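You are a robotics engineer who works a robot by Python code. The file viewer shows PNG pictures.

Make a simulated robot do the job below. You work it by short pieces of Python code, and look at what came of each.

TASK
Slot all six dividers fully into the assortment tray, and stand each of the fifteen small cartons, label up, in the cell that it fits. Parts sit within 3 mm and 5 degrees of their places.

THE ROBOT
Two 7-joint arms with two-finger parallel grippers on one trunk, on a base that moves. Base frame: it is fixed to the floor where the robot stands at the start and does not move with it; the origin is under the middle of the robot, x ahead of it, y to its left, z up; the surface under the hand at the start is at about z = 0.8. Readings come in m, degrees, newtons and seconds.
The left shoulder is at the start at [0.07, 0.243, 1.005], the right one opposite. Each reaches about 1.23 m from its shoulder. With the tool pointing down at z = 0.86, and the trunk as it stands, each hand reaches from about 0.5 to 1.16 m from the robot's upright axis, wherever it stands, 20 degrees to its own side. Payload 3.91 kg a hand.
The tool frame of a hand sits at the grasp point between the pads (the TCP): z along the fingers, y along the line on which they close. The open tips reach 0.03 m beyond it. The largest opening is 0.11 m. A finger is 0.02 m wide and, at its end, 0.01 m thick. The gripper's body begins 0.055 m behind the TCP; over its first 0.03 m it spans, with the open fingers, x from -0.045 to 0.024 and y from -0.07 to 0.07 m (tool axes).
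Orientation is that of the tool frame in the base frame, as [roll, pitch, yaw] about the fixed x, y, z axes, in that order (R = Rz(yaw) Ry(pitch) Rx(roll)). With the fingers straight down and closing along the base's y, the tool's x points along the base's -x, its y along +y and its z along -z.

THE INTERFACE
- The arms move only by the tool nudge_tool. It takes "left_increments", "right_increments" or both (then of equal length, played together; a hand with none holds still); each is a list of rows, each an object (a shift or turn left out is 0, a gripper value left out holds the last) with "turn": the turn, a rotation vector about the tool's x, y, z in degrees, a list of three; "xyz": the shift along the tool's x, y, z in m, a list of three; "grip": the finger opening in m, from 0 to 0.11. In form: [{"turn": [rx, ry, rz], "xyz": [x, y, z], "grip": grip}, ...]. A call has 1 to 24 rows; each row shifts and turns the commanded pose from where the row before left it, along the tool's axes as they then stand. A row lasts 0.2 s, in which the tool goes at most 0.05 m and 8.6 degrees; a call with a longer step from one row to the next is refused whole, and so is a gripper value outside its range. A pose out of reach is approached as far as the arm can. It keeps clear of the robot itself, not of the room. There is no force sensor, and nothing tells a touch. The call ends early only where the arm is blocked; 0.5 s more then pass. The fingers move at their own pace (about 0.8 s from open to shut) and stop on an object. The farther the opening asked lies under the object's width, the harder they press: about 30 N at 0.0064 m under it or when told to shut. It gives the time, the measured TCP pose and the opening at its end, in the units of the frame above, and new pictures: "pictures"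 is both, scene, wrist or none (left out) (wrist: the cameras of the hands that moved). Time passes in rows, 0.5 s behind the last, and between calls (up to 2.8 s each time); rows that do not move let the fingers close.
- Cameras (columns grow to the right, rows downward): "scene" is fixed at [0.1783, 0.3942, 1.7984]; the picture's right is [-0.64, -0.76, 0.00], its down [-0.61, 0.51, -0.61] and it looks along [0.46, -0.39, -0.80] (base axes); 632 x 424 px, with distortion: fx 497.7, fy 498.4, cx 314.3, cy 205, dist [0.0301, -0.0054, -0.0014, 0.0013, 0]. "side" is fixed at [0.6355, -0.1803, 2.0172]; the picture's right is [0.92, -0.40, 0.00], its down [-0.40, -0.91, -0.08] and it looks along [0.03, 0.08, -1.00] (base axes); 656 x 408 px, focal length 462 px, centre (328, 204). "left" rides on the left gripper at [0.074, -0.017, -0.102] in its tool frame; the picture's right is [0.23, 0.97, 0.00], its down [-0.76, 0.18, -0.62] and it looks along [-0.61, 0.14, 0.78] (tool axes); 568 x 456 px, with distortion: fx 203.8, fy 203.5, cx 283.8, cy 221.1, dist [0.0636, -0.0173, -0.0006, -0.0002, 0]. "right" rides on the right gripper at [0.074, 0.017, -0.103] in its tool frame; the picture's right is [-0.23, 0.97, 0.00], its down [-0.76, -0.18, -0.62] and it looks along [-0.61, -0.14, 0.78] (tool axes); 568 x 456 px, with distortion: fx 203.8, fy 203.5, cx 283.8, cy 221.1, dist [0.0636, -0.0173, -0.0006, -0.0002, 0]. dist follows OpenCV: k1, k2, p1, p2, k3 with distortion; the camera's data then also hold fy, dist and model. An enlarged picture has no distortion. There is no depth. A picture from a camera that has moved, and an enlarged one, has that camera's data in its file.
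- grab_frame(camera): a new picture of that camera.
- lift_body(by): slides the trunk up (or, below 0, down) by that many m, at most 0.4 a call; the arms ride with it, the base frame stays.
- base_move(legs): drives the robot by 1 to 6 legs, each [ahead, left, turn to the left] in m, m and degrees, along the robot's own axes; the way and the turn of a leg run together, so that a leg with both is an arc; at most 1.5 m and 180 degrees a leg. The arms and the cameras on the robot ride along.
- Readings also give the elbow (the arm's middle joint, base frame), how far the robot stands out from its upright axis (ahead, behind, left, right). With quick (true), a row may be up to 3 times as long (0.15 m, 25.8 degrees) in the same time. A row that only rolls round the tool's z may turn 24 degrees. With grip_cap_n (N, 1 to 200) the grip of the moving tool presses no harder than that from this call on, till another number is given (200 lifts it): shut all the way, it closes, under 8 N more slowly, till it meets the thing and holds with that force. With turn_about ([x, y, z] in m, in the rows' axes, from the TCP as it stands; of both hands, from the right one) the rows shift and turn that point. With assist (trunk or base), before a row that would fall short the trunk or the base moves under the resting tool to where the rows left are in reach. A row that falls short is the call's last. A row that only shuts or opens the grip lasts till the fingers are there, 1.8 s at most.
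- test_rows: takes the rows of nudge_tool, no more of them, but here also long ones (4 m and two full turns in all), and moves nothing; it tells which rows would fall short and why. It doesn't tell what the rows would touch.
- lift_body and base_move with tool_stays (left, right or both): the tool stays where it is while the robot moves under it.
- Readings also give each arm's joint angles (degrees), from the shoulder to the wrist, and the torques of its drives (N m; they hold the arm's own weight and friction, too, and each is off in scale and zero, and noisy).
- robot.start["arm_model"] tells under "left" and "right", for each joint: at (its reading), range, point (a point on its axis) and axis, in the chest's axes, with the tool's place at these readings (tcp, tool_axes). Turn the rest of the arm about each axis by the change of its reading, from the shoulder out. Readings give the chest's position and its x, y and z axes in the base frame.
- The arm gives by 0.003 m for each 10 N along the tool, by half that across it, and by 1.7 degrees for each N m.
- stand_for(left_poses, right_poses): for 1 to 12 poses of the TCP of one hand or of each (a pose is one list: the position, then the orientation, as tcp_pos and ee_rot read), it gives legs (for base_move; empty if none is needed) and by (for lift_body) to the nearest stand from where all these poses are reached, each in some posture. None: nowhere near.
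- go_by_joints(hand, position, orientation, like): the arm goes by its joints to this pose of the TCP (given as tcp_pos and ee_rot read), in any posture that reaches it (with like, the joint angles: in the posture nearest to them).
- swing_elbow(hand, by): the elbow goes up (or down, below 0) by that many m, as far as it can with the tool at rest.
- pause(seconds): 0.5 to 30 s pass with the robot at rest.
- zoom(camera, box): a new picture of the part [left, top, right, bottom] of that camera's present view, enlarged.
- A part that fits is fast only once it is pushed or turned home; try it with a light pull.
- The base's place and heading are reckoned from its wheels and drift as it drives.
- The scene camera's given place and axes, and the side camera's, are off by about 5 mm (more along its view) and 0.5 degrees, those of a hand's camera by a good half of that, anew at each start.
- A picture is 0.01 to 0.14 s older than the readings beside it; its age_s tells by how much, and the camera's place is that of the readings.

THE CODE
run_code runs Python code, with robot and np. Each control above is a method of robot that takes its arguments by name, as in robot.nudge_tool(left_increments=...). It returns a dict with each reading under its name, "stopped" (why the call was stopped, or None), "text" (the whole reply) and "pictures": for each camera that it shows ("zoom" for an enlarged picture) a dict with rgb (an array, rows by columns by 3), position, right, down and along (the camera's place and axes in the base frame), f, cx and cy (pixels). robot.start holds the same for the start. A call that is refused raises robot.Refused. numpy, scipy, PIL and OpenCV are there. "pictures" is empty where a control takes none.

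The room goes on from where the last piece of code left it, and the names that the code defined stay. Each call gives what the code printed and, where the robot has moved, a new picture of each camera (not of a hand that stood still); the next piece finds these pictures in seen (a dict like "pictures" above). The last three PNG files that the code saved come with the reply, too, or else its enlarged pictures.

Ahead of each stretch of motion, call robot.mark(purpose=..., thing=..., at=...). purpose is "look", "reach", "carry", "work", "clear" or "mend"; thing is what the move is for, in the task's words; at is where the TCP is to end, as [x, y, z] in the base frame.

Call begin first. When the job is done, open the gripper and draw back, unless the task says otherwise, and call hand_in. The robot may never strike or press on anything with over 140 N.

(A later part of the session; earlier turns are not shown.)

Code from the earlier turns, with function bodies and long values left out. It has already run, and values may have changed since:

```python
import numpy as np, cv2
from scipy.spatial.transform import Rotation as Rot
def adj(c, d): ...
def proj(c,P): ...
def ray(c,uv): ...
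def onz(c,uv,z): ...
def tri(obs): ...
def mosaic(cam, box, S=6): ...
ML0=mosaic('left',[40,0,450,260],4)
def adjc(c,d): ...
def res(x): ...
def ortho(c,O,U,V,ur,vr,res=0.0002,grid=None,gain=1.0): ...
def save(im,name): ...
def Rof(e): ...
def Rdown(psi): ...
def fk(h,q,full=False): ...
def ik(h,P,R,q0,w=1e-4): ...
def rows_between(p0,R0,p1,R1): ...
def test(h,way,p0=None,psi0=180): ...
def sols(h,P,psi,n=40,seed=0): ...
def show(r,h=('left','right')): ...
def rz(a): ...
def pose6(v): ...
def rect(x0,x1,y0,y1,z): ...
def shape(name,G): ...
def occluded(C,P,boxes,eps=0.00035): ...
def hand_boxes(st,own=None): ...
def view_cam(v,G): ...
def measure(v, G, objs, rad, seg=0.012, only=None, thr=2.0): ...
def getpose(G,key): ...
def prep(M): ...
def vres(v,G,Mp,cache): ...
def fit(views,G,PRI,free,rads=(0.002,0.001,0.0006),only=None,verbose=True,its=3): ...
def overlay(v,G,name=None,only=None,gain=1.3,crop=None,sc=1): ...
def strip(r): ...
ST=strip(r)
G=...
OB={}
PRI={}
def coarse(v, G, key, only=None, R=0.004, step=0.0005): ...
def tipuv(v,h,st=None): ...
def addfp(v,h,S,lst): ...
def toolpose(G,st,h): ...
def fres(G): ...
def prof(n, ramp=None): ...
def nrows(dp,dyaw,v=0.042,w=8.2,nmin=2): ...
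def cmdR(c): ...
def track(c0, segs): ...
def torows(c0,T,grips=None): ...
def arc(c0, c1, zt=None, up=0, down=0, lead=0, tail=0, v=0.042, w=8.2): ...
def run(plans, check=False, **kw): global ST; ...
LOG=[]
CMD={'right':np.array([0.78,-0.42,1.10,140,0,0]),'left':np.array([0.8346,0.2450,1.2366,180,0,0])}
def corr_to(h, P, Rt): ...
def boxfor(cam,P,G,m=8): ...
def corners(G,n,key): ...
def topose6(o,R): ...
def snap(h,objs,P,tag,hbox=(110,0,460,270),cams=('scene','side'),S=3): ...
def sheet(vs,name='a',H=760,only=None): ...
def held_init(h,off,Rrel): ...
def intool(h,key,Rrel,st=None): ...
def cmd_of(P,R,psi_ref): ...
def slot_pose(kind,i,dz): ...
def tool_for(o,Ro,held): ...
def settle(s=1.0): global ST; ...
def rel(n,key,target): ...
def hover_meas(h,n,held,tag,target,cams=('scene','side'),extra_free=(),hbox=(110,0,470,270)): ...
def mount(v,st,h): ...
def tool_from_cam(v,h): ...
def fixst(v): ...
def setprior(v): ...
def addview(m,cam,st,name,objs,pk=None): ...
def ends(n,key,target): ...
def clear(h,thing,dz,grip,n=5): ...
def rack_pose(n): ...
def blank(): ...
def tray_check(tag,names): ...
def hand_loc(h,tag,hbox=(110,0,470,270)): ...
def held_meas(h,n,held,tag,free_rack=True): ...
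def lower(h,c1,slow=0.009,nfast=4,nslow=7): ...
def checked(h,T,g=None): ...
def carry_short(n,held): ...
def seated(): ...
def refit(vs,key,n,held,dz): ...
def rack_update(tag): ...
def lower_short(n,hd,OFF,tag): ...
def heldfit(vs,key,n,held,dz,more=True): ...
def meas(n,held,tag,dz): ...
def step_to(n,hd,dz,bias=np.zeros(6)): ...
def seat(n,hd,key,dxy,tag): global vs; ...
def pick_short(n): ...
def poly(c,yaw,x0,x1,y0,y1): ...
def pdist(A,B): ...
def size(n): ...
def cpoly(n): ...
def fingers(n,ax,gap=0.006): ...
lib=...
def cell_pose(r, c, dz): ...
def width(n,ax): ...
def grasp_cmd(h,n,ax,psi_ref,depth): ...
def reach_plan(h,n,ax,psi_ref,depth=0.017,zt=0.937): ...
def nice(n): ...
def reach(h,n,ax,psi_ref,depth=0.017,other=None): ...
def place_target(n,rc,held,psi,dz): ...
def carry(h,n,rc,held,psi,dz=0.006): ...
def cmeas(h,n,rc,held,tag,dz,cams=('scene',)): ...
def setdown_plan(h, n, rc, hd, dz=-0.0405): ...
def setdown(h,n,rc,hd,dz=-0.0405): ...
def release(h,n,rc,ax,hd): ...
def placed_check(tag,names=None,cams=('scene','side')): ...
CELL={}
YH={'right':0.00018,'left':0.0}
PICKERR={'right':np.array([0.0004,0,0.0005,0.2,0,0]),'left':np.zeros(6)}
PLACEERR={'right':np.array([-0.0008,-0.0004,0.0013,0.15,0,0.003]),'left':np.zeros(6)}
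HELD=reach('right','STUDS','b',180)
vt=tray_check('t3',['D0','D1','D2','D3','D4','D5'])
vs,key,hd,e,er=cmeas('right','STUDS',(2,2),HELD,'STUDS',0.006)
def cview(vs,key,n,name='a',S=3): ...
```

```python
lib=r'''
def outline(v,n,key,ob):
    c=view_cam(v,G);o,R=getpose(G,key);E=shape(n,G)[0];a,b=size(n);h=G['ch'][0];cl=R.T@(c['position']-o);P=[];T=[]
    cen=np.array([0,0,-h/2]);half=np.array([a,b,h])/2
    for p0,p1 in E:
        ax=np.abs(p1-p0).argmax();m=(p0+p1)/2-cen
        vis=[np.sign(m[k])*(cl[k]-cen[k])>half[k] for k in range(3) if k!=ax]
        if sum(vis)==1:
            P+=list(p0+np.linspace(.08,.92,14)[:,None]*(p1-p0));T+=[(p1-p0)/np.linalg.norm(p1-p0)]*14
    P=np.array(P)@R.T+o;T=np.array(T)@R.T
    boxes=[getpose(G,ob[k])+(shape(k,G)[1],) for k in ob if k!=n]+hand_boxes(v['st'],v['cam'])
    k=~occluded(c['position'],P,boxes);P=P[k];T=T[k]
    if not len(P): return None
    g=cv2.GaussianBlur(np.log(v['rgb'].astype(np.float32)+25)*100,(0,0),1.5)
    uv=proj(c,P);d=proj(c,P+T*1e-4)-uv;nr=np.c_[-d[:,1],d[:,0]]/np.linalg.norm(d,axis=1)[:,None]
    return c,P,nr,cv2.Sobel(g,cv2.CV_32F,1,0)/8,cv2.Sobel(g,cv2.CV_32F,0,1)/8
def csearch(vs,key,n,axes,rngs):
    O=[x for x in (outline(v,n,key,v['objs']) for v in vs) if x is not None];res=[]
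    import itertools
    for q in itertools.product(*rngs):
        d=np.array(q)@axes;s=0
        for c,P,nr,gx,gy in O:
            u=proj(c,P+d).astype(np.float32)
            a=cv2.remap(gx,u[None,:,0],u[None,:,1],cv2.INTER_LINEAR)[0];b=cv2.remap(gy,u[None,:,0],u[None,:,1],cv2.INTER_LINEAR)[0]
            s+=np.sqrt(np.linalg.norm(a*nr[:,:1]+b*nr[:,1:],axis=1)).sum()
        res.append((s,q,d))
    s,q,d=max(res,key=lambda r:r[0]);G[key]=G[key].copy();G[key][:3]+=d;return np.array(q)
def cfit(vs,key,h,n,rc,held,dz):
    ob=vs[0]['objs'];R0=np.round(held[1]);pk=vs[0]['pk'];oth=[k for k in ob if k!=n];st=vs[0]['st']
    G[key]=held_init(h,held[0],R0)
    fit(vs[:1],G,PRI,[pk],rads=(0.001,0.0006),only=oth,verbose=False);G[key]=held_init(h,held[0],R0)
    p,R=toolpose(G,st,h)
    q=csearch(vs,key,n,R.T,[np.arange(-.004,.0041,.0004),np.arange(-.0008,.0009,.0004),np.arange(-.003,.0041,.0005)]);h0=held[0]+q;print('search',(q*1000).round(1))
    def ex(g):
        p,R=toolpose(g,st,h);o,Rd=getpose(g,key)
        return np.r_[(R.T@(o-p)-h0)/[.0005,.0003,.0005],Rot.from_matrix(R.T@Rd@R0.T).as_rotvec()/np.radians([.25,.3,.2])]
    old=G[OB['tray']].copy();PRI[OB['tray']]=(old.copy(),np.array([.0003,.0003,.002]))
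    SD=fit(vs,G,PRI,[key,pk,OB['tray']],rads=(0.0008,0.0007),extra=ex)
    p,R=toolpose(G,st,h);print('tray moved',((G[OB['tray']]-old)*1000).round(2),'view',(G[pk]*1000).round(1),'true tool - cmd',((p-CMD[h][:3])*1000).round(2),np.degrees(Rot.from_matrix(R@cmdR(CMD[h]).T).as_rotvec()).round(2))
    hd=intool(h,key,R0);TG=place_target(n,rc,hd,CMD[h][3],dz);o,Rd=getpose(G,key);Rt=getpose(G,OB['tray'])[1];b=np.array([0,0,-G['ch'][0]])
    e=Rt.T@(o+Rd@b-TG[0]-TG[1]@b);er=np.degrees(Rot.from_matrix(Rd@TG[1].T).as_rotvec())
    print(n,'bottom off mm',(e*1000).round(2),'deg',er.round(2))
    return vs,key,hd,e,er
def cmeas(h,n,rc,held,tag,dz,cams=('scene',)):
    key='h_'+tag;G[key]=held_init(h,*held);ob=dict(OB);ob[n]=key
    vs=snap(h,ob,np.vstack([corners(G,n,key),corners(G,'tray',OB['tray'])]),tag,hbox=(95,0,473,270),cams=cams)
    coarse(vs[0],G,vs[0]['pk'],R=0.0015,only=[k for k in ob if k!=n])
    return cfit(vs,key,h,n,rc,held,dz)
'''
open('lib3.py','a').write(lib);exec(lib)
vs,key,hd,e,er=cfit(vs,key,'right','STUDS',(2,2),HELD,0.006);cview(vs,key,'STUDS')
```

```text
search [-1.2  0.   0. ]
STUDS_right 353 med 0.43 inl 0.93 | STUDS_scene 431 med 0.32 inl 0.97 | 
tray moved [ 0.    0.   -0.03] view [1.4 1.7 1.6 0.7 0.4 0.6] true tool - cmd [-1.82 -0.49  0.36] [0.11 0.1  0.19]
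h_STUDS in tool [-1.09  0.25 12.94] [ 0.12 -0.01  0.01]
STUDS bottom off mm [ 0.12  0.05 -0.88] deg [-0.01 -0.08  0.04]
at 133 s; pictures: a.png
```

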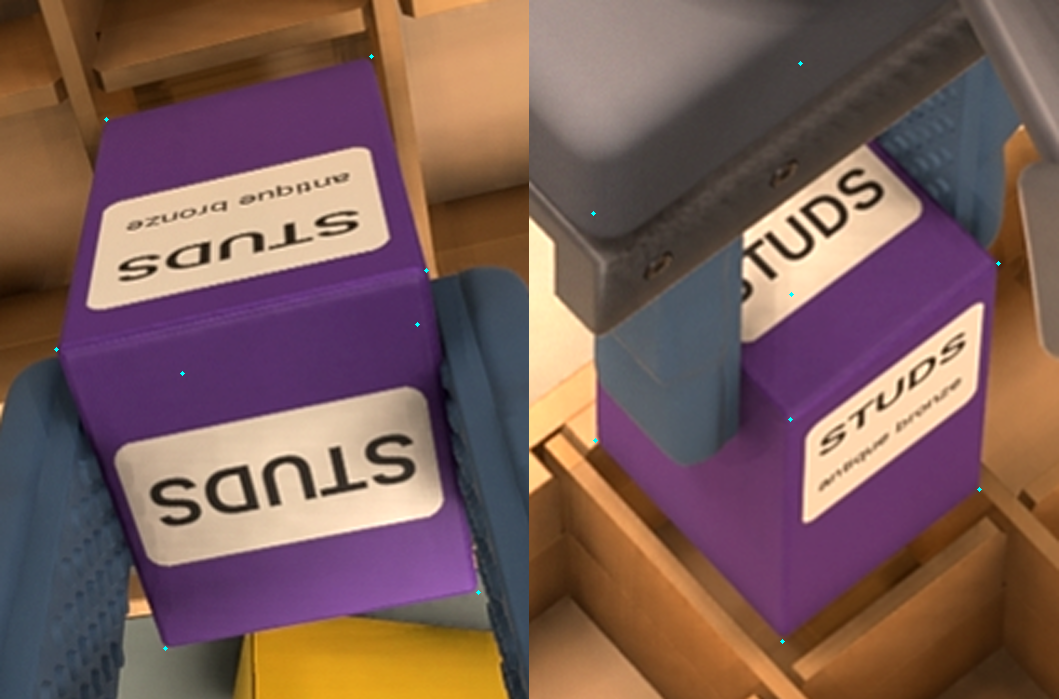

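```python
ez=setdown('right','STUDS',(2,2),hd,dz=-0.0408)
vs,key,hd2,e,er=cmeas('right','STUDS',(2,2),hd,'STUDSb',-0.04);cview(vs,key,'STUDS')
```

```text
t 135.0 right at [0.5533, 0.0549, 0.8883] [179.8, 0.1, -179.9] open 0.0374 err mm [ 0.1 -2.9  2.4] deg [0.15 0.02 0.22] q [ 81.  26. -92. 123.  79. -89.  97.] elbow [ 0.57 -0.44  1.1 ]
search [0. 0. 0.]
STUDSb_right 264 med 0.48 inl 0.91 | STUDSb_scene 402 med 0.34 inl 0.95 | 
tray moved [ 0.01 -0.01  0.01] view [-0.9  0.2  0.1  0.  -0.6  0.5] true tool - cmd [-0.45 -1.24  2.54] [ 0.07 -0.    0.26]
h_STUDSb in tool [-0.86  0.37 13.04] [ 0.03 -0.17  0.01]
STUDS bottom off mm [ 1.09 -0.55  0.9 ] deg [ 0.1  -0.29  0.08]
at 135 s; pictures: scene, right, side, a.png
```

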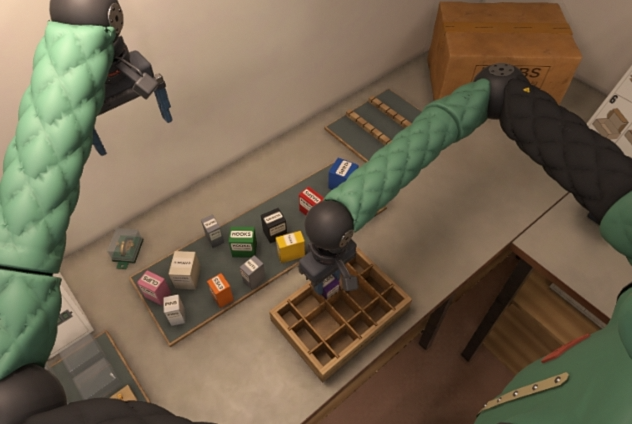

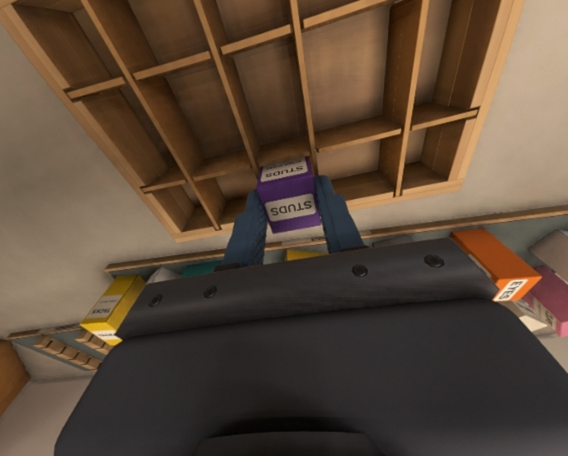

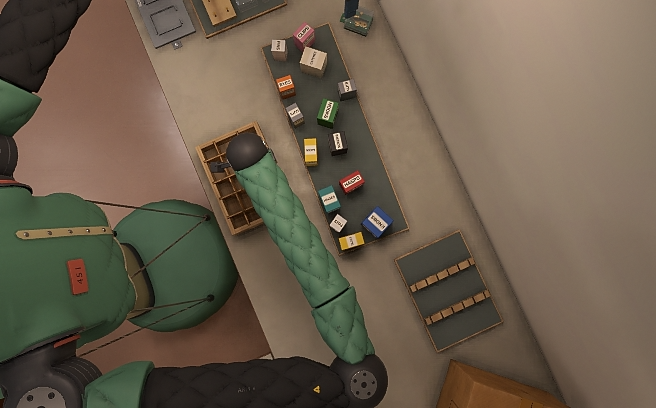

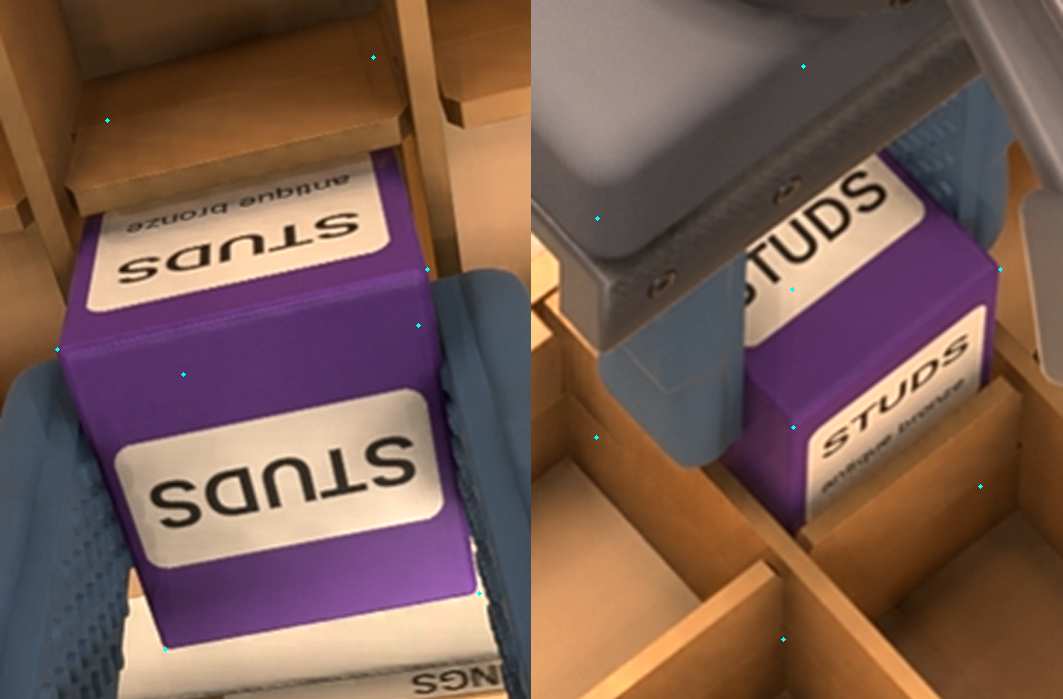

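```python
lib=r'''
def finish(h,n,rc,held,psi):
    global LAST
    carry(h,n,rc,held,psi)
    vs,key,hd,e,er=cmeas(h,n,rc,held,n,0.006);cview(vs,key,n);LAST=(vs,key,hd)
    assert np.abs(e[:2]).max()<0.0035 and np.abs(er).max()<1.2 and e[2]>-0.0045,'check hover'
    ez=setdown(h,n,rc,hd,dz=-0.0412)
    assert ez<0.0045,'check height'
    return hd
def cview(vs,key,n,name='a',Hh=350):
    ims=[]
    for v in vs:
        uv=proj(view_cam(v,G),corners(G,n,key));x0,y0=np.maximum(0,uv.min(0)-25).astype(int);x1,y1=(uv.max(0)+25).astype(int)
        im=np.clip(v['rgb'][y0:y1,x0:x1]*1.5,0,255).astype(np.uint8);s=Hh/im.shape[0];im=cv2.resize(im,None,fx=s,fy=s,interpolation=cv2.INTER_CUBIC)
        for q in (uv-[x0,y0]+.5)*s-.5: cv2.circle(im,(int(round(q[0])),int(round(q[1]))),2,(0,255,255),-1)
        ims.append(im[:Hh-1])
    save(np.hstack(ims),name)
'''
open('lib3.py','a').write(lib);exec(lib)
release('right','STUDS',(2,2),'b',hd)
HELD=reach('right','HASPS','a',180)
placed_check('p1',['STUDS'])
hd=finish('right','HASPS',(0,3),HELD,270)
```

```text
t 136.6 right at [0.5528, 0.0565, 0.9272] [179.8, 0.1, -179.9] open 0.0462 err mm [-0.4 -1.3  1.3] deg [0.15 0.02 0.22] q [ 84.  26. -90. 123.  83. -90.  97.] elbow [ 0.57 -0.45  1.12]
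t 140.1 right at [0.7463, -0.0609, 0.8914] [179.8, 0.0, -173.9] open 0.0334 err mm [0.8 0.4 1.7] deg [ 0.2   0.02 -0.  ] q [ 82.  35. -90. 105.  82. -86.  64.] elbow [ 0.53 -0.52  1.12]
HASPS width 0.0334 opening 0.0334
p1_scene 523 med 0.30 inl 0.98 | p1_side 510 med 0.29 inl 0.98 | 
tray [500.8   61.7    1.09] moved [-0.06  0.06  0.16]
STUDS off target mm [ 1.17 -0.94  1.03] deg [-0.04  0.14 -0.2 ]
t 144.4 right at [0.4469, 0.1107, 0.9336] [-180.0, 0.2, -89.9] open 0.0334 err mm [1.3 0.7 1.4] deg [0.2  0.17 0.19] q [ 85.  17. -94. 130.  82. -89.  23.] elbow [ 0.6  -0.37  1.14]
search [0.8 0.  0.5]
HASPS_right 275 med 0.47 inl 0.92 | HASPS_scene 267 med 0.37 inl 0.96 | 
tray moved [ 0.06 -0.04 -0.43] view [-0.1  1.2  0.4  0.7  1.2  0.5] true tool - cmd [0.53 0.14 0.75] [0.27 0.19 0.16]
h_HASPS in tool [ 0.65  0.34 13.46] [ 0.27 -0.02 -0.03]
HASPS bottom off mm [ 1.38  0.29 -1.01] deg [ 0.28 -0.25  0.07]
t 146.2 right at [0.4446, 0.1101, 0.8884] [179.3, 0.0, -89.9] open 0.0334 err mm [-0.5 -0.2  2.6] deg [0.18 0.61 0.25] q [ 82.  17. -97. 129.  78. -88.  22.] elbow [ 0.59 -0.37  1.11]
at 146 s; pictures: scene, right, side, a.png
```

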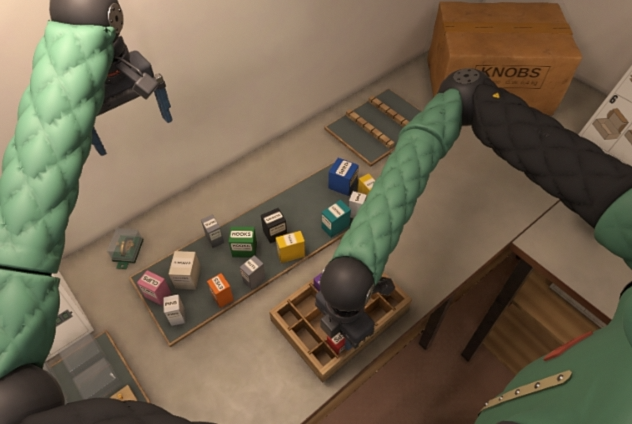

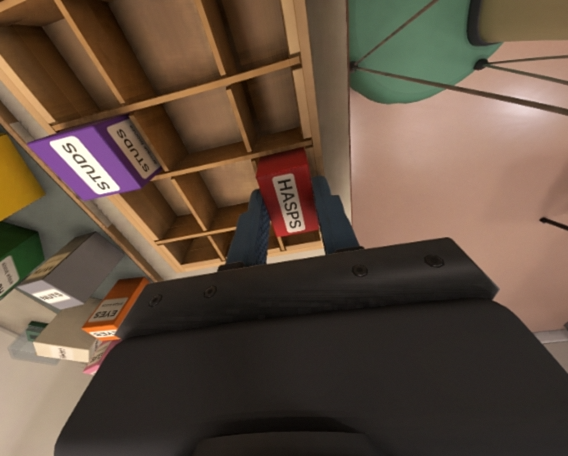

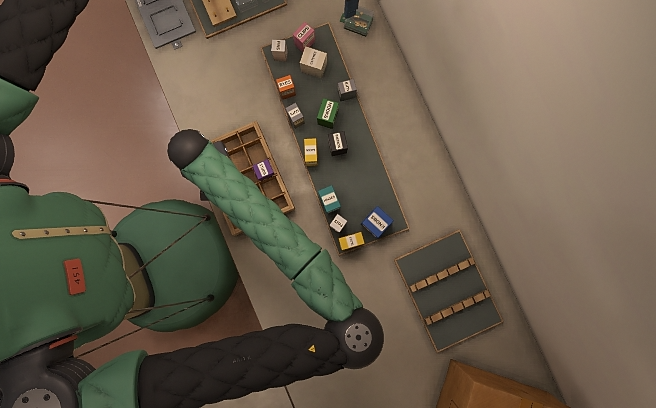

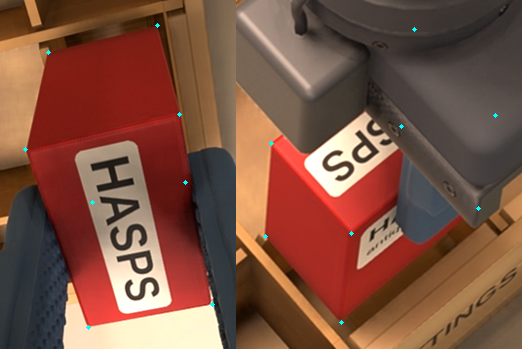

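```python
src=open('lib3.py').read().replace("dz=-0.0412","dz=-0.0403").replace("place_target(n,rc,hd,CMD[h][3],-0.04)","place_target(n,rc,hd,CMD[h][3],-0.039)").replace("cell_pose(*CELL[n],-0.04)","cell_pose(*CELL[n],-0.039)")
open('lib3.py','w').write(src);exec(src)
release('right','HASPS',(0,3),'a',hd)
HELD=reach('right','SCREWS','a',270)
placed_check('p2',['HASPS'])
hd=finish('right','SCREWS',(2,1),HELD,270);cview(LAST[0],LAST[1],'SCREWS','b')
release('right','SCREWS',(2,1),'a',hd)
HELD=reach('right','PINS_R','a',270)
placed_check('p3',['SCREWS'])
hd=finish('right','PINS_R',(0,0),HELD,270)
```

```text
t 147.7 right at [0.4448, 0.108, 0.9278] [179.9, 0.0, -90.0] open 0.0425 err mm [-0.3 -2.3  2. ] deg [0.18 0.01 0.15] q [ 84.  17. -94. 130.  82. -89.  23.] elbow [ 0.59 -0.37  1.14]
t 151.7 right at [0.7524, 0.046, 0.891] [179.8, -0.1, -101.9] open 0.0417 err mm [-1.5  0.2  1.3] deg [-0.06  0.22  0.35] q [ 84.  24. -92.  98.  83. -86.  -3.] elbow [ 0.58 -0.43  1.13]
SCREWS width 0.0415 opening 0.0417
p2_scene 517 med 0.32 inl 0.98 | p2_side 511 med 0.27 inl 0.98 | 
tray [500.8   61.7    1.11] moved [-0.06  0.04  0.45]
HASPS off target mm [-0.69  0.25  0.58] deg [ 0.1  -0.14  0.2 ]
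t 154.6 right at [0.5534, 0.0097, 0.9327] [-179.9, 0.0, -90.1] open 0.0417 err mm [-0.5 -0.4  0.5] deg [-0.    0.07 -0.01] q [ 85.  31. -92. 126.  83. -89.   5.] elbow [ 0.55 -0.49  1.14]
search [0.  0.  1.5]
SCREWS_right 325 med 0.41 inl 0.95 | SCREWS_scene 480 med 0.35 inl 0.96 | 
tray moved [ 0.01 -0.   -0.34] view [ 1.5  0.3 -0.2  0.8 -0.4  0.3] true tool - cmd [-0.83 -0.75  1.16] [0.14 0.01 0.09]
h_SCREWS in tool [ 0.08  0.17 14.22] [0.28 0.1  0.08]
SCREWS bottom off mm [ 0.54 -0.33 -1.36] deg [ 0.04 -0.45 -0.12]
t 156.4 right at [0.5535, 0.0095, 0.8905] [179.6, 0.2, -90.0] open 0.0417 err mm [-0.5 -0.8  3.3] deg [ 0.18  0.19 -0.01] q [ 82.  31. -94. 125.  79. -87.   4.] elbow [ 0.55 -0.49  1.12]
t 157.8 right at [0.5546, 0.0101, 0.9282] [179.6, 0.1, -90.0] open 0.0506 err mm [ 0.6 -0.2  1. ] deg [ 0.08  0.19 -0.01] q [ 84.  31. -92. 126.  83. -88.   5.] elbow [ 0.55 -0.49  1.14]
t 161.5 right at [0.6723, -0.145, 0.8905] [180.0, 0.5, -59.2] open 0.0333 err mm [-0.  -2.   0.8] deg [0.43 0.26 0.  ] q [ 84.  46. -94. 117.  82. -84. -49.] elbow [ 0.47 -0.6   1.14]
PINS_R width 0.0334 opening 0.0333
p3_scene 504 med 0.36 inl 0.98 | p3_side 518 med 0.30 inl 0.97 | 
tray [500.81  61.7    1.12] moved [0.   0.   0.35]
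SCREWS off target mm [ 0.38  0.37 -0.02] deg [0.31 0.43 0.54]
t 164.8 right at [0.4457, -0.0339, 0.933] [-179.9, 0.1, -90.0] open 0.0333 err mm [-0.1  0.2  0.8] deg [0.1  0.07 0.09] q [ 86.  36. -94. 140.  82. -88.  15.] elbow [ 0.53 -0.53  1.15]
search [-0.8  0.  -0.5]
PINS_R_right 174 med 0.55 inl 0.91 | PINS_R_scene 477 med 0.33 inl 0.98 | 
tray moved [ 0.03 -0.02 -0.22] view [ 1.6  0.7  0.4 -0.9  0.3  1.4] true tool - cmd [0.08 0.4  0.9 ] [0.13 0.11 0.09]
h_PINS_R in tool [-1.17  0.33 12.78] [ 0.05  0.37 -0.  ]
PINS_R bottom off mm [ 0.86  1.73 -0.17] deg [-0.24 -0.11 -0.04]
t 166.6 right at [0.4463, -0.0357, 0.8882] [-180.0, 0.1, -90.0] open 0.0333 err mm [0.8 0.1 2.3] deg [-0.19  0.08  0.07] q [ 82.  36. -98. 140.  76. -87.  15.] elbow [ 0.52 -0.53  1.12]
at 167 s; pictures: scene, right, side, b.png, a.png
```

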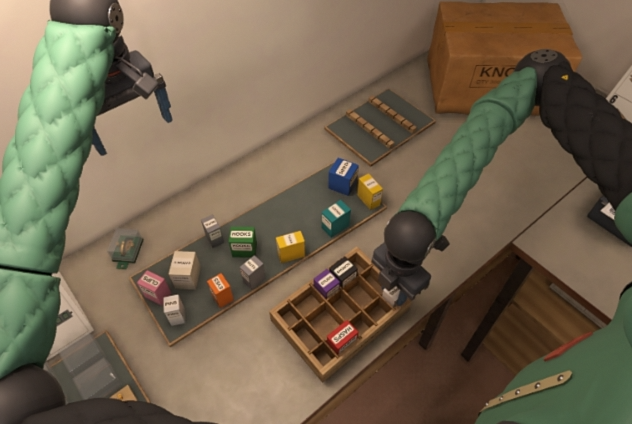

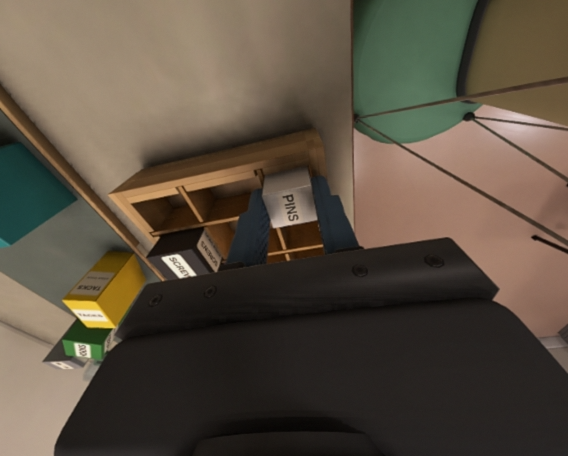

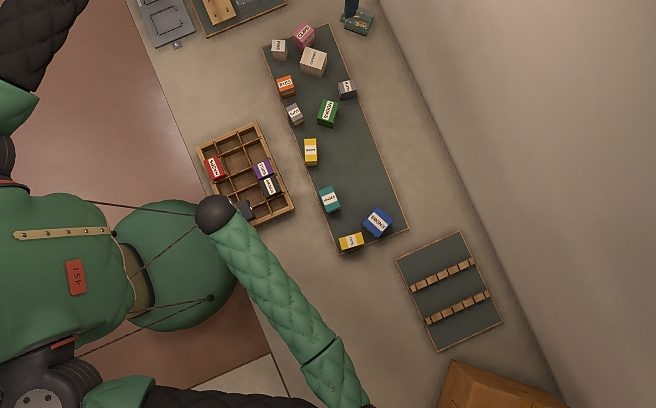

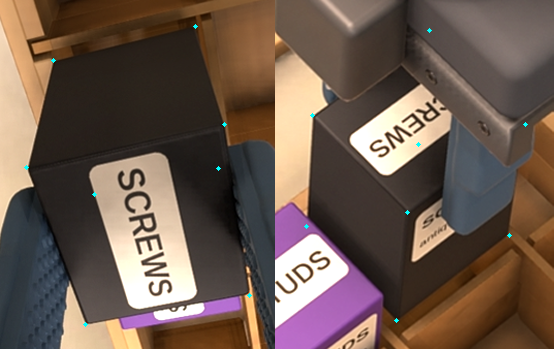

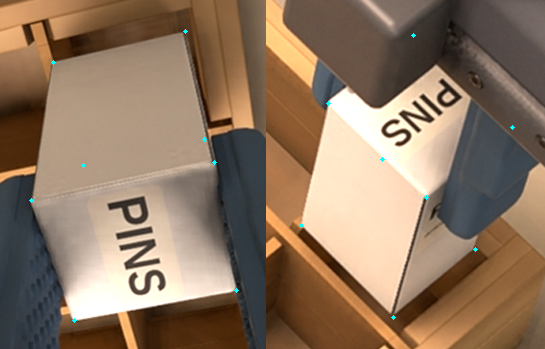

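```python
print('left board corner',onz(view_cam(ML0,G),[(1541,545)],0.803))
PLACEERR['left']=np.array([-0.0006,0.0003,0.001,-0.1,0,0.002]);PICKERR['left']=np.array([0,0,0.0005,0,0,0])
release('right','PINS_R',(0,0),'a',hd)
c,_=grasp_cmd('right','TACKS_R','b',180,0.017);c[2]=0.94
Tr=arc(CMD['right'],c)
T,g,held=reach_plan('left','EYES','a',180);print(len(T),len(Tr));print(T[:, :4].round(3))
HELD=reach('left','EYES','a',180,other={'right':(Tr,{0:width('TACKS_R','b')+0.012})})
placed_check('p4',['PINS_R']);blank()
```

```text
left board corner [[0.8078 0.4839 0.803 ]]
t 168.8 right at [0.4454, -0.0361, 0.9268] [-180.0, 0.1, -90.0] open 0.0422 err mm [-0.1 -0.3  0.9] deg [-0.19  0.08  0.07] q [ 85.  36. -94. 140.  81. -89.  15.] elbow [ 0.53 -0.53  1.14]
16 15
[[  0.83    0.245   1.228 179.853]
 [  0.819   0.244   1.204 179.452]
 [  0.803   0.243   1.171 178.905]
 [  0.787   0.242   1.138 178.338]
 [  0.771   0.241   1.104 177.771]
 [  0.755   0.24    1.07  177.204]
 [  0.739   0.239   1.036 176.638]
 [  0.723   0.238   1.002 176.071]
 [  0.707   0.237   0.97  175.523]
 [  0.696   0.236   0.941 175.122]
 [  0.692   0.236   0.921 174.976]
 [  0.692   0.236   0.906 174.976]
 [  0.692   0.236   0.894 174.976]
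 [  0.692   0.236   0.89  174.976]
 [  0.692   0.236   0.89  174.976]
 [  0.692   0.236   0.89  174.976]]
t 173.3 left at [0.6912, 0.2373, 0.8912] [-179.9, 0.0, 175.1] open 0.0333 err mm [-0.6  1.5  1.5] deg [-0.1   0.01  0.12] q [ 77.  54. -86. 115.  80. -87.  56.] elbow [0.41 0.66 1.11]
t 173.3 right at [0.6851, -0.1963, 0.9389] [-180.0, -0.1, 172.0] open 0.0422 err mm [ 0.4 -0.2 -1.1] deg [0.01 0.1  0.07] q [ 85.  51. -90. 117.  85. -88.  74.] elbow [ 0.44 -0.64  1.16]
EYES width 0.0334 opening 0.0333
p4_scene 506 med 0.38 inl 0.98 | p4_side 524 med 0.31 inl 0.96 | 
tray [500.81  61.71   1.08] moved [-0.04  0.03  0.19]
PINS_R off target mm [ 0.92  0.38 -0.32] deg [-0.05 -0.09  0.01]
at 173 s; pictures: scene, right, left, side, a.png
```

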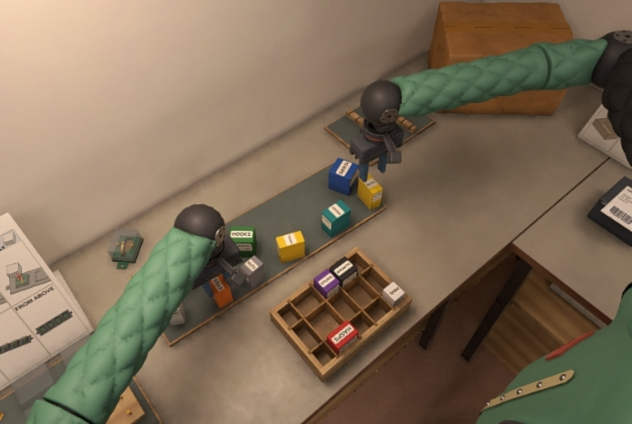

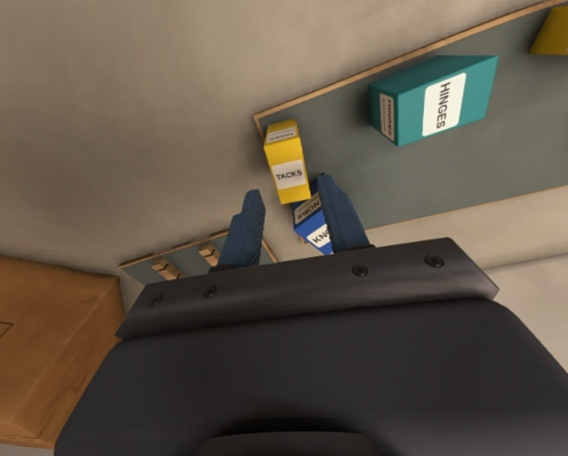

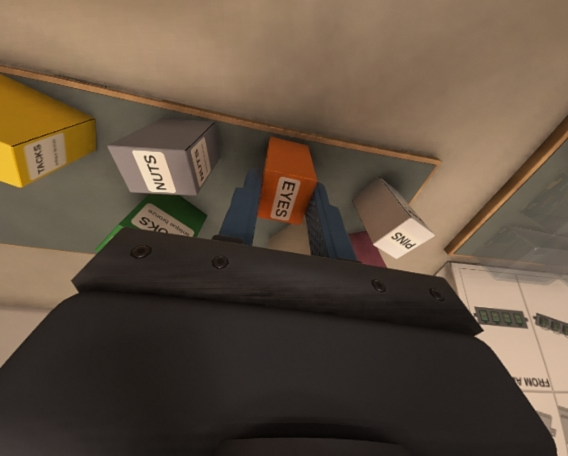

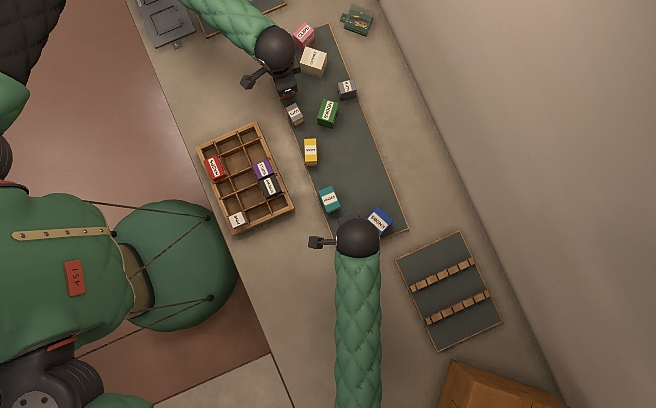

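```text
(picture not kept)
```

```python
carry('left','EYES',(0,2),HELD,90)
vs,key,hd,e,er=cmeas('left','EYES',(0,2),HELD,'EYES',0.006,cams=('scene','side'));cview(vs,key,'EYES','b');sheet(vs[:1],H=600)
```

```text
t 178.1 left at [0.4444, 0.0584, 0.9324] [-180.0, 0.0, 90.4] open 0.0333 err mm [-0.9  1.1 -0.1] deg [-0.    0.11  0.24] q [ 80.  39. -89. 142.  80. -93.  13.] elbow [0.5  0.55 1.11]
search [-0.4  0.   1. ]
EYES_left 250 med 0.36 inl 0.98 | EYES_scene 170 med 0.44 inl 0.99 | EYES_side 420 med 0.36 inl 0.96 | 
tray moved [ 0.02 -0.01 -0.02] view [-1.1  2.8 -0.8 -0.7  0.1  0.7] true tool - cmd [-1.14  1.35  0.3 ] [0.03 0.16 0.18]
h_EYES in tool [-0.15 -0.21 13.61] [0.04 0.23 0.02]
EYES bottom off mm [-0.87  1.2  -1.31] deg [0.26 0.09 0.26]
at 178 s; pictures: scene, left, side, b.png, a.png
```

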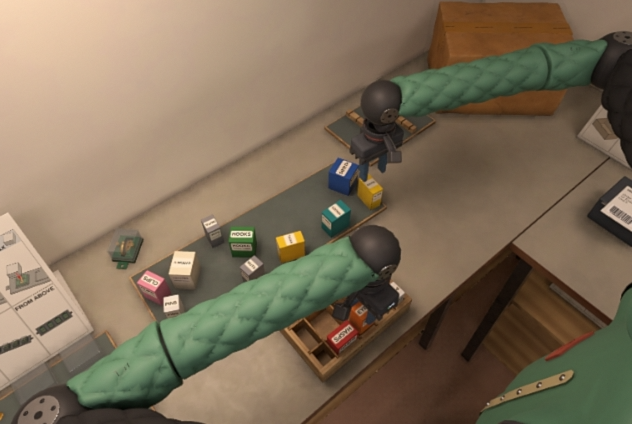

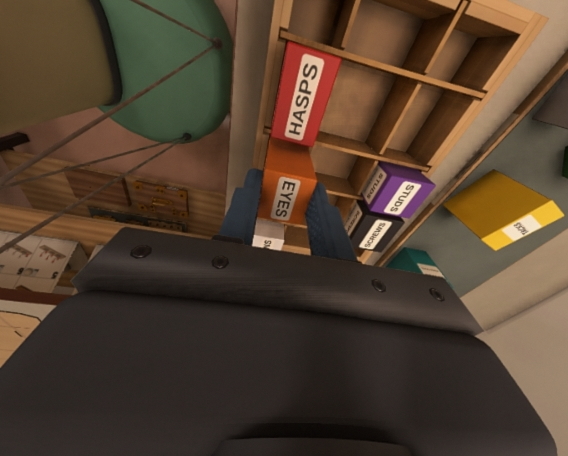

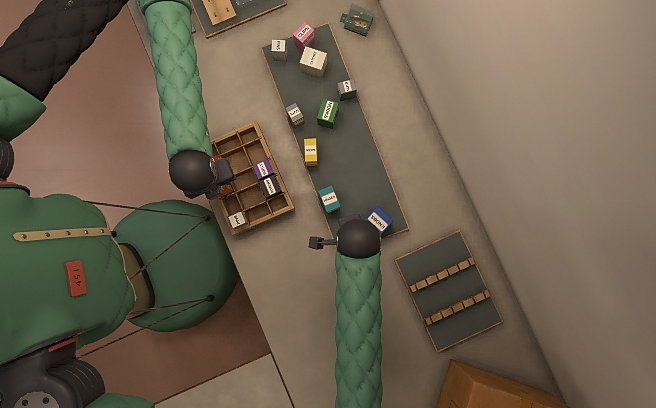

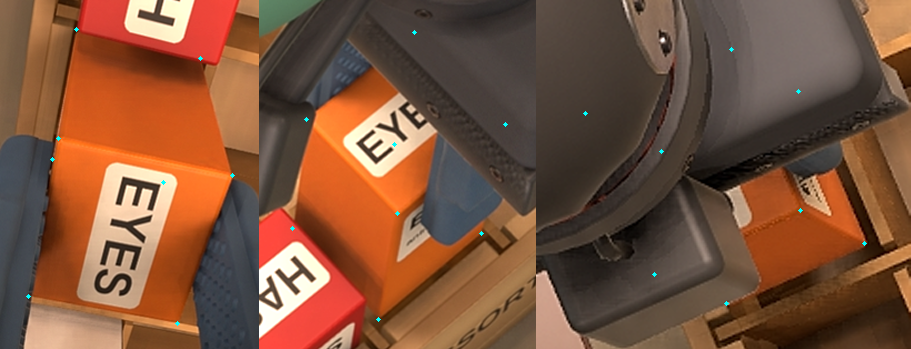

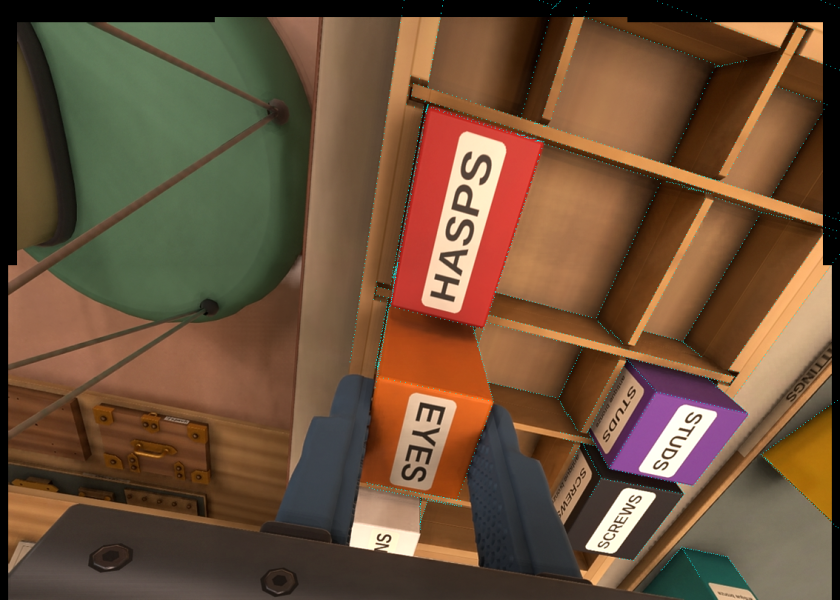

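```python
YH['left']=-0.0002
PLACEERR['left']=np.array([-0.0008,0.0008,0.001,0.1,0,0.002]);PICKERR['left']=np.array([-0.0003,0.0007,0.0008,0.1,0,0])
ez=setdown('left','EYES',(0,2),hd,dz=-0.0403)
c=CMD['left'];way=np.array([[c[0],c[1],0.97,90,0,0],[0.447,0.158,0.97,90,0,0],[0.4446,0.1577,0.887,90,0,0]])
print(robot.test_rows(left_increments=torows(c,way))['text'])
print(ST['chest position'],ST['trunk travel left (down, up)'])
q=np.array(ST['left_joint angles'])
for lift in(0.18,0.26,0.30,0.34):
    print(lift,[ik('left',np.array([0.4446-0.009,0.1577,z-lift+0.007]),Rdown(90),q)[0][3].round(1) for z in(0.97,0.93,0.887)],ik('left',np.array([0.4446-0.009,0.0577,0.887-lift+0.007]),Rdown(90),q)[0][3].round(1))
blank()
```

```text
t 180.0 left at [0.4423, 0.0576, 0.8883] [179.7, 0.1, 89.8] open 0.0333 err mm [-3.6  0.9  1. ] deg [ 0.14 -0.12 -0.13] q [ 77.  39. -92. 141.  74. -91.  12.] elbow [0.5  0.56 1.08]
left hand would fall short: row 2, 3 (row 2: joint 4 at its end (1 is at the shoulder); short by 0.033 m and 0.0 degrees; another posture of the arm reaches the last pose; with assist the robot looks for a place from which the rows are in reach)
[0.0112, -0.0015, 1.1851] [-0.631, 0.309]
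0.18 [np.float64(144.0), np.float64(144.0), np.float64(144.0)] 140.7
0.26 [np.float64(144.0), np.float64(143.4), np.float64(141.3)] 137.6
0.3 [np.float64(143.4), np.float64(141.5), np.float64(139.1)] 135.4
0.34 [np.float64(141.5), np.float64(139.2), np.float64(136.4)] 132.9
at 180 s; pictures: scene, left, side, a.png
```

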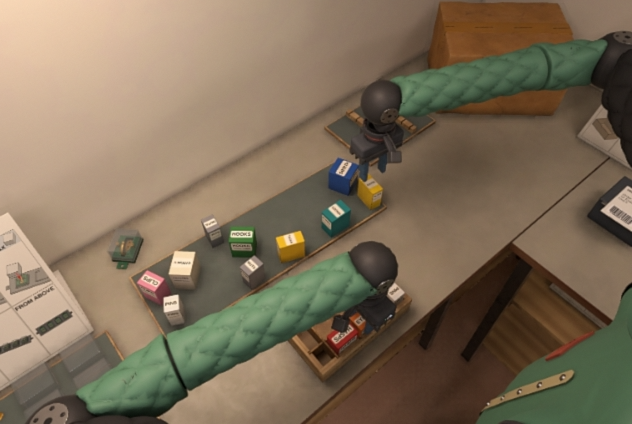

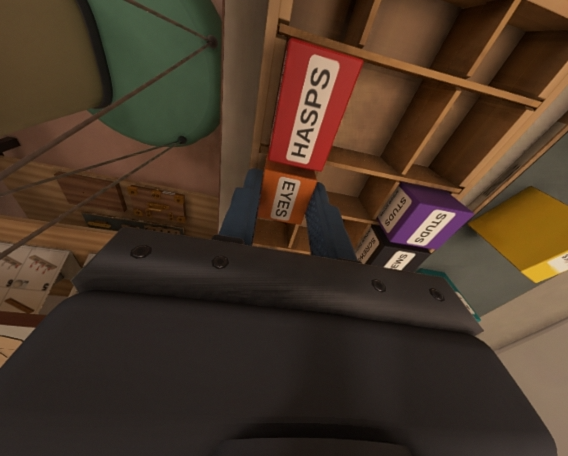

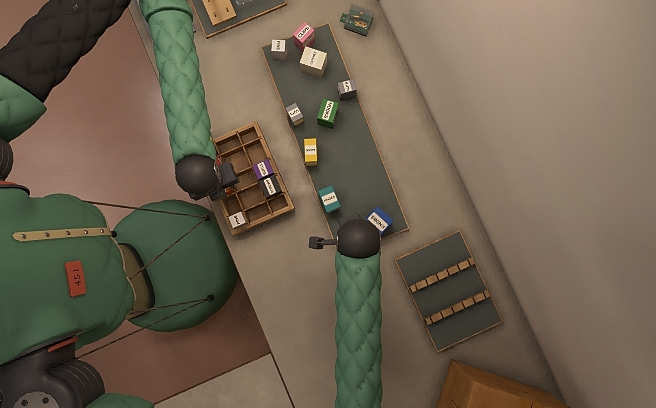

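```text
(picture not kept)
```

```python
c=CMD['right']
way=np.array([[0.5,0.06,0.94,180,0,0],[0.715,0.334,0.94,243,0,0],[0.715,0.334,0.89,243,0,0],[0.715,0.334,0.97,243,0,0],[0.445,0.158,0.97,270,0,0],[0.445,0.158,0.887,270,0,0],[0.784,0.268,0.94,180,0,0],[0.784,0.268,0.89,138,0,0]])
q=np.array(ST['right_joint angles'])
for w in way:
    q,e_=ik('right',w[:3]-[0.009,0,0.173],Rdown(w[3]),q);print(w[:4],q.round(0),round(e_,4),(fk('right',q,True)[2][3]+[0,0,0.18]).round(2))
vs,key,hd2,e,er=cmeas('left','EYES',(0,2),hd,'EYESb',-0.039,cams=('scene','side'));cview(vs,key,'EYES')
```

```text
[  0.5    0.06   0.94 180.  ] [ 84.  25. -91. 128.  84. -91. 104.] 0.0 [ 0.57 -0.43  1.13]
[  0.715   0.334   0.94  243.   ] [ 86.  -5. -90.  77.  86. -89.  20.] 0.0 [ 0.6  -0.16  1.15]
[  0.715   0.334   0.89  243.   ] [ 83.  -5. -92.  76.  84. -87.  19.] 0.0 [ 0.6  -0.15  1.12]
[  0.715   0.334   0.97  243.   ] [ 88.  -5. -89.  77.  87. -91.  20.] 0.0 [ 0.61 -0.16  1.16]
[  0.445   0.158   0.97  270.   ] [ 87.  11. -90. 126.  87. -91.  24.] 0.0 [ 0.61 -0.31  1.16]
[  0.445   0.158   0.887 270.   ] [ 82.  11. -96. 124.  79. -88.  24.] 0.0 [ 0.6  -0.31  1.11]
[  0.784   0.268   0.94  180.   ] [ 85.  -0. -88.  75.  84. -90.  75.] 0.0 [ 0.61 -0.2   1.14]
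[  0.784   0.268   0.89  138.   ] [ 81.  -0. -88.  74.  81. -89. 116.] 0.0 [ 0.6 -0.2  1.1]
search [0. 0. 0.]
EYESb_left 176 med 0.39 inl 0.95 | EYESb_scene 140 med 0.47 inl 0.98 | EYESb_side 406 med 0.37 inl 0.95 | 
tray moved [-0.01  0.02 -0.11] view [-0.   0.3 -1.   0.9 -0.1  1.5] true tool - cmd [-2.8   1.97  2.47] [ 0.08 -0.06 -0.1 ]
h_EYESb in tool [-0.13 -0.4  13.62] [ 0.02  0.08 -0.03]
EYES bottom off mm [-1.67  0.76  0.58] deg [-0.08 -0.23 -0.19]
at 180 s; pictures: a.png
```

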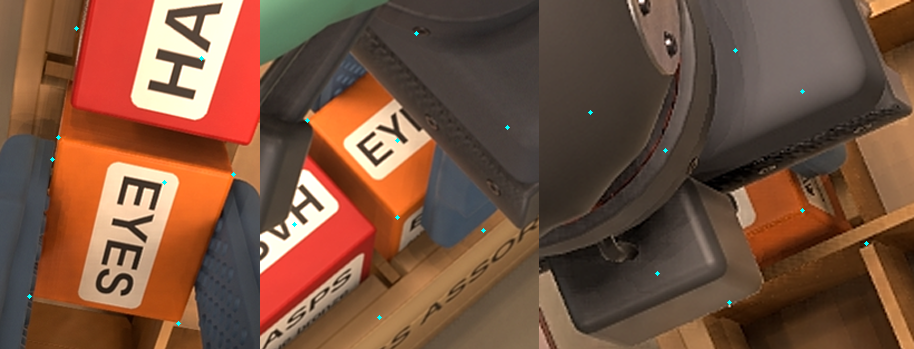

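```python
PLACEERR['left']=np.array([-0.0018,0.0015,0.0014,0.0,0,0.001])
def finish(h,n,rc,held,psi,nm='a'):
    global LAST
    carry(h,n,rc,held,psi)
    vs,key,hd,e,er=cmeas(h,n,rc,held,n,0.006,cams=('scene','side') if h=='left' else ('scene',));cview(vs,key,n,nm);LAST=(vs,key,hd)
    assert np.abs(e[:2]).max()<0.0035 and np.abs(er).max()<1.2 and e[2]>-0.0045,'check hover'
    ez=setdown(h,n,rc,hd,dz=-0.0400)
    assert ez<0.0048,'check height'
    return hd
release('left','EYES',(0,2),'a',hd)
HELD=reach('left','NUTS_N','b',90)
placed_check('p5',['EYES','HASPS'])
hd=finish('left','NUTS_N',(2,4),HELD,180)
```

```text
t 181.4 left at [0.4444, 0.0575, 0.9278] [179.8, 0.1, 90.0] open 0.0424 err mm [-1.5  0.8  0.5] deg [ 0.14 -0.01  0.06] q [ 80.  39. -89. 142.  80. -93.  12.] elbow [0.51 0.55 1.11]
t 185.2 left at [0.6824, 0.1592, 0.8877] [180.0, 0.1, 95.0] open 0.0295 err mm [-1.4  2.7 -1.7] deg [-0.1  -0.01  0.01] q [ 80.  47. -89. 116.  80. -87. -16.] elbow [0.46 0.61 1.11]
NUTS_N width 0.0295 opening 0.0295
p5_scene 479 med 0.34 inl 0.98 | p5_side 515 med 0.34 inl 0.96 | 
tray [500.8   61.71   1.05] moved [-0.   -0.01  0.11]
EYES off target mm [-0.9   0.27 -0.05] deg [ 0.03 -0.3   0.07]
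HASPS off target mm [-0.69  0.22  0.48] deg [ 0.39 -0.09  0.14]
t 189.5 left at [0.5537, 0.1579, 0.9317] [-180.0, -0.1, -179.8] open 0.0255 err mm [-0.9  1.4 -0.4] deg [-0.    0.16  0.14] q [ 80.  52. -86. 133.  82. -91.  81.] elbow [0.43 0.65 1.12]
search [ 3.2 -0.8  2. ]
NUTS_N_left 227 med 0.47 inl 0.94 | NUTS_N_scene 377 med 0.37 inl 0.98 | NUTS_N_side 430 med 0.36 inl 0.96 | 
tray moved [ 0.01  0.   -0.06] view [-0.4  0.9 -0.6  0.5  0.3 -0.3] true tool - cmd [-1.17  1.35  0.82] [-0.05  0.18 -0.02]
h_NUTS_N in tool [ 3.34 -1.37 15.09] [ 0.26 -0.04 -0.01]
NUTS_N bottom off mm [-2.85 -1.68 -2.66] deg [-0.31  0.08 -0.01]
t 191.6 left at [0.5571, 0.16, 0.8903] [179.5, 0.1, -179.9] open 0.0255 err mm [-0.4  2.3  1.7] deg [ 0.21 -0.01  0.04] q [ 77.  52. -88. 132.  78. -90.  80.] elbow [0.42 0.64 1.1 ]
at 192 s; pictures: scene, left, side, a.png
```

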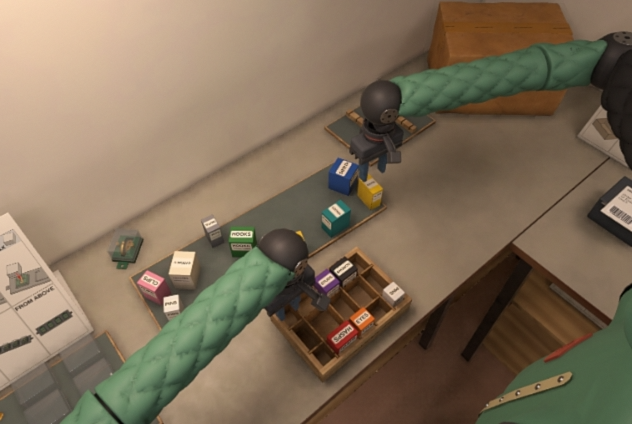

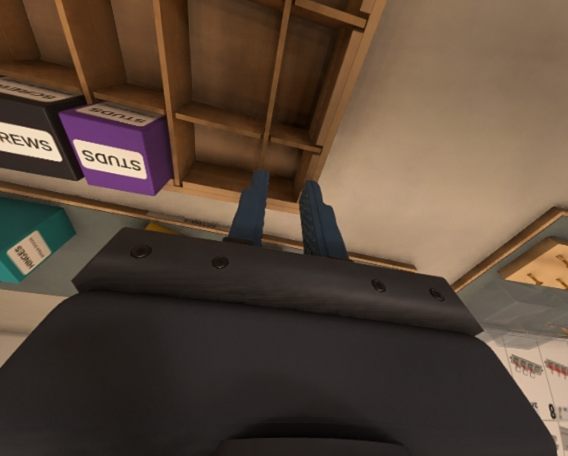

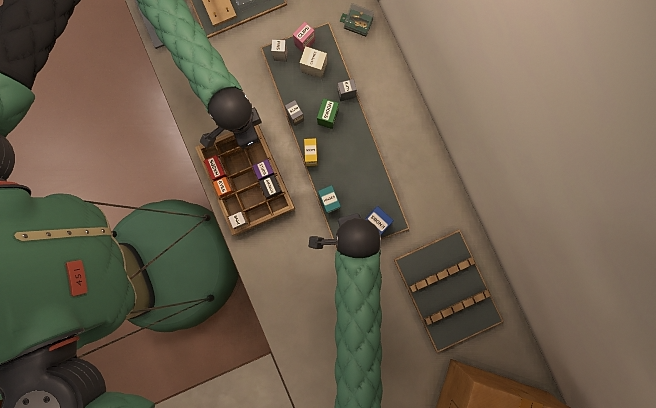

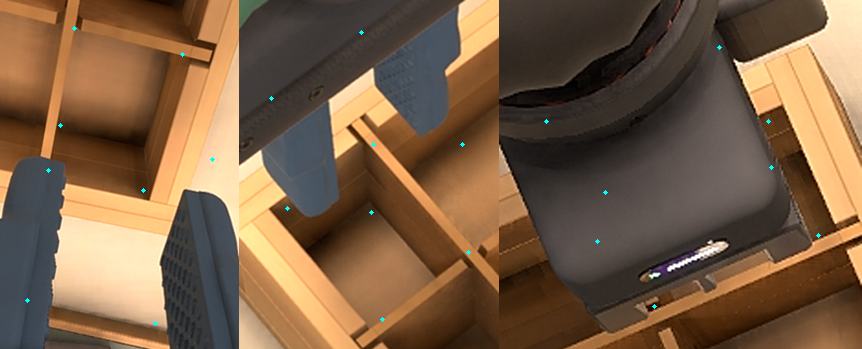

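```python
P=np.vstack([corners(G,n,'c:'+n) for n in('NUTS_N','HOOKS')])
vt=snap(None,OB,P,'m1');print(G['c:NUTS_N'])
G['c:NUTS_N0']=G['c:NUTS_N'].copy()
sheet(vt,H=600,only=['NUTS_N','HOOKS'])
for l in LOG[-5:]: print(l[2]['clock'],l[2]['left_opening'],l[2]['left_joint torques'])
```

```text
[ 0.6835  0.1572 -1.482 ]
180.0 0.0333 [35.83, 2.22, 15.31, 3.23, -0.42, -0.44, 0.07]
181.4 0.0424 [35.84, 1.4, 15.8, 0.49, 0.03, -0.56, -0.02]
185.2 0.0295 [39.91, 3.3, 19.31, 1.39, 0.15, -0.42, 0.13]
189.5 0.0255 [34.98, 2.61, 17.89, 1.12, -0.1, -0.44, 0.08]
191.6 0.0255 [34.79, 4.4, 17.56, 1.43, -0.13, -0.48, 0.1]
at 192 s; pictures: a.png
```

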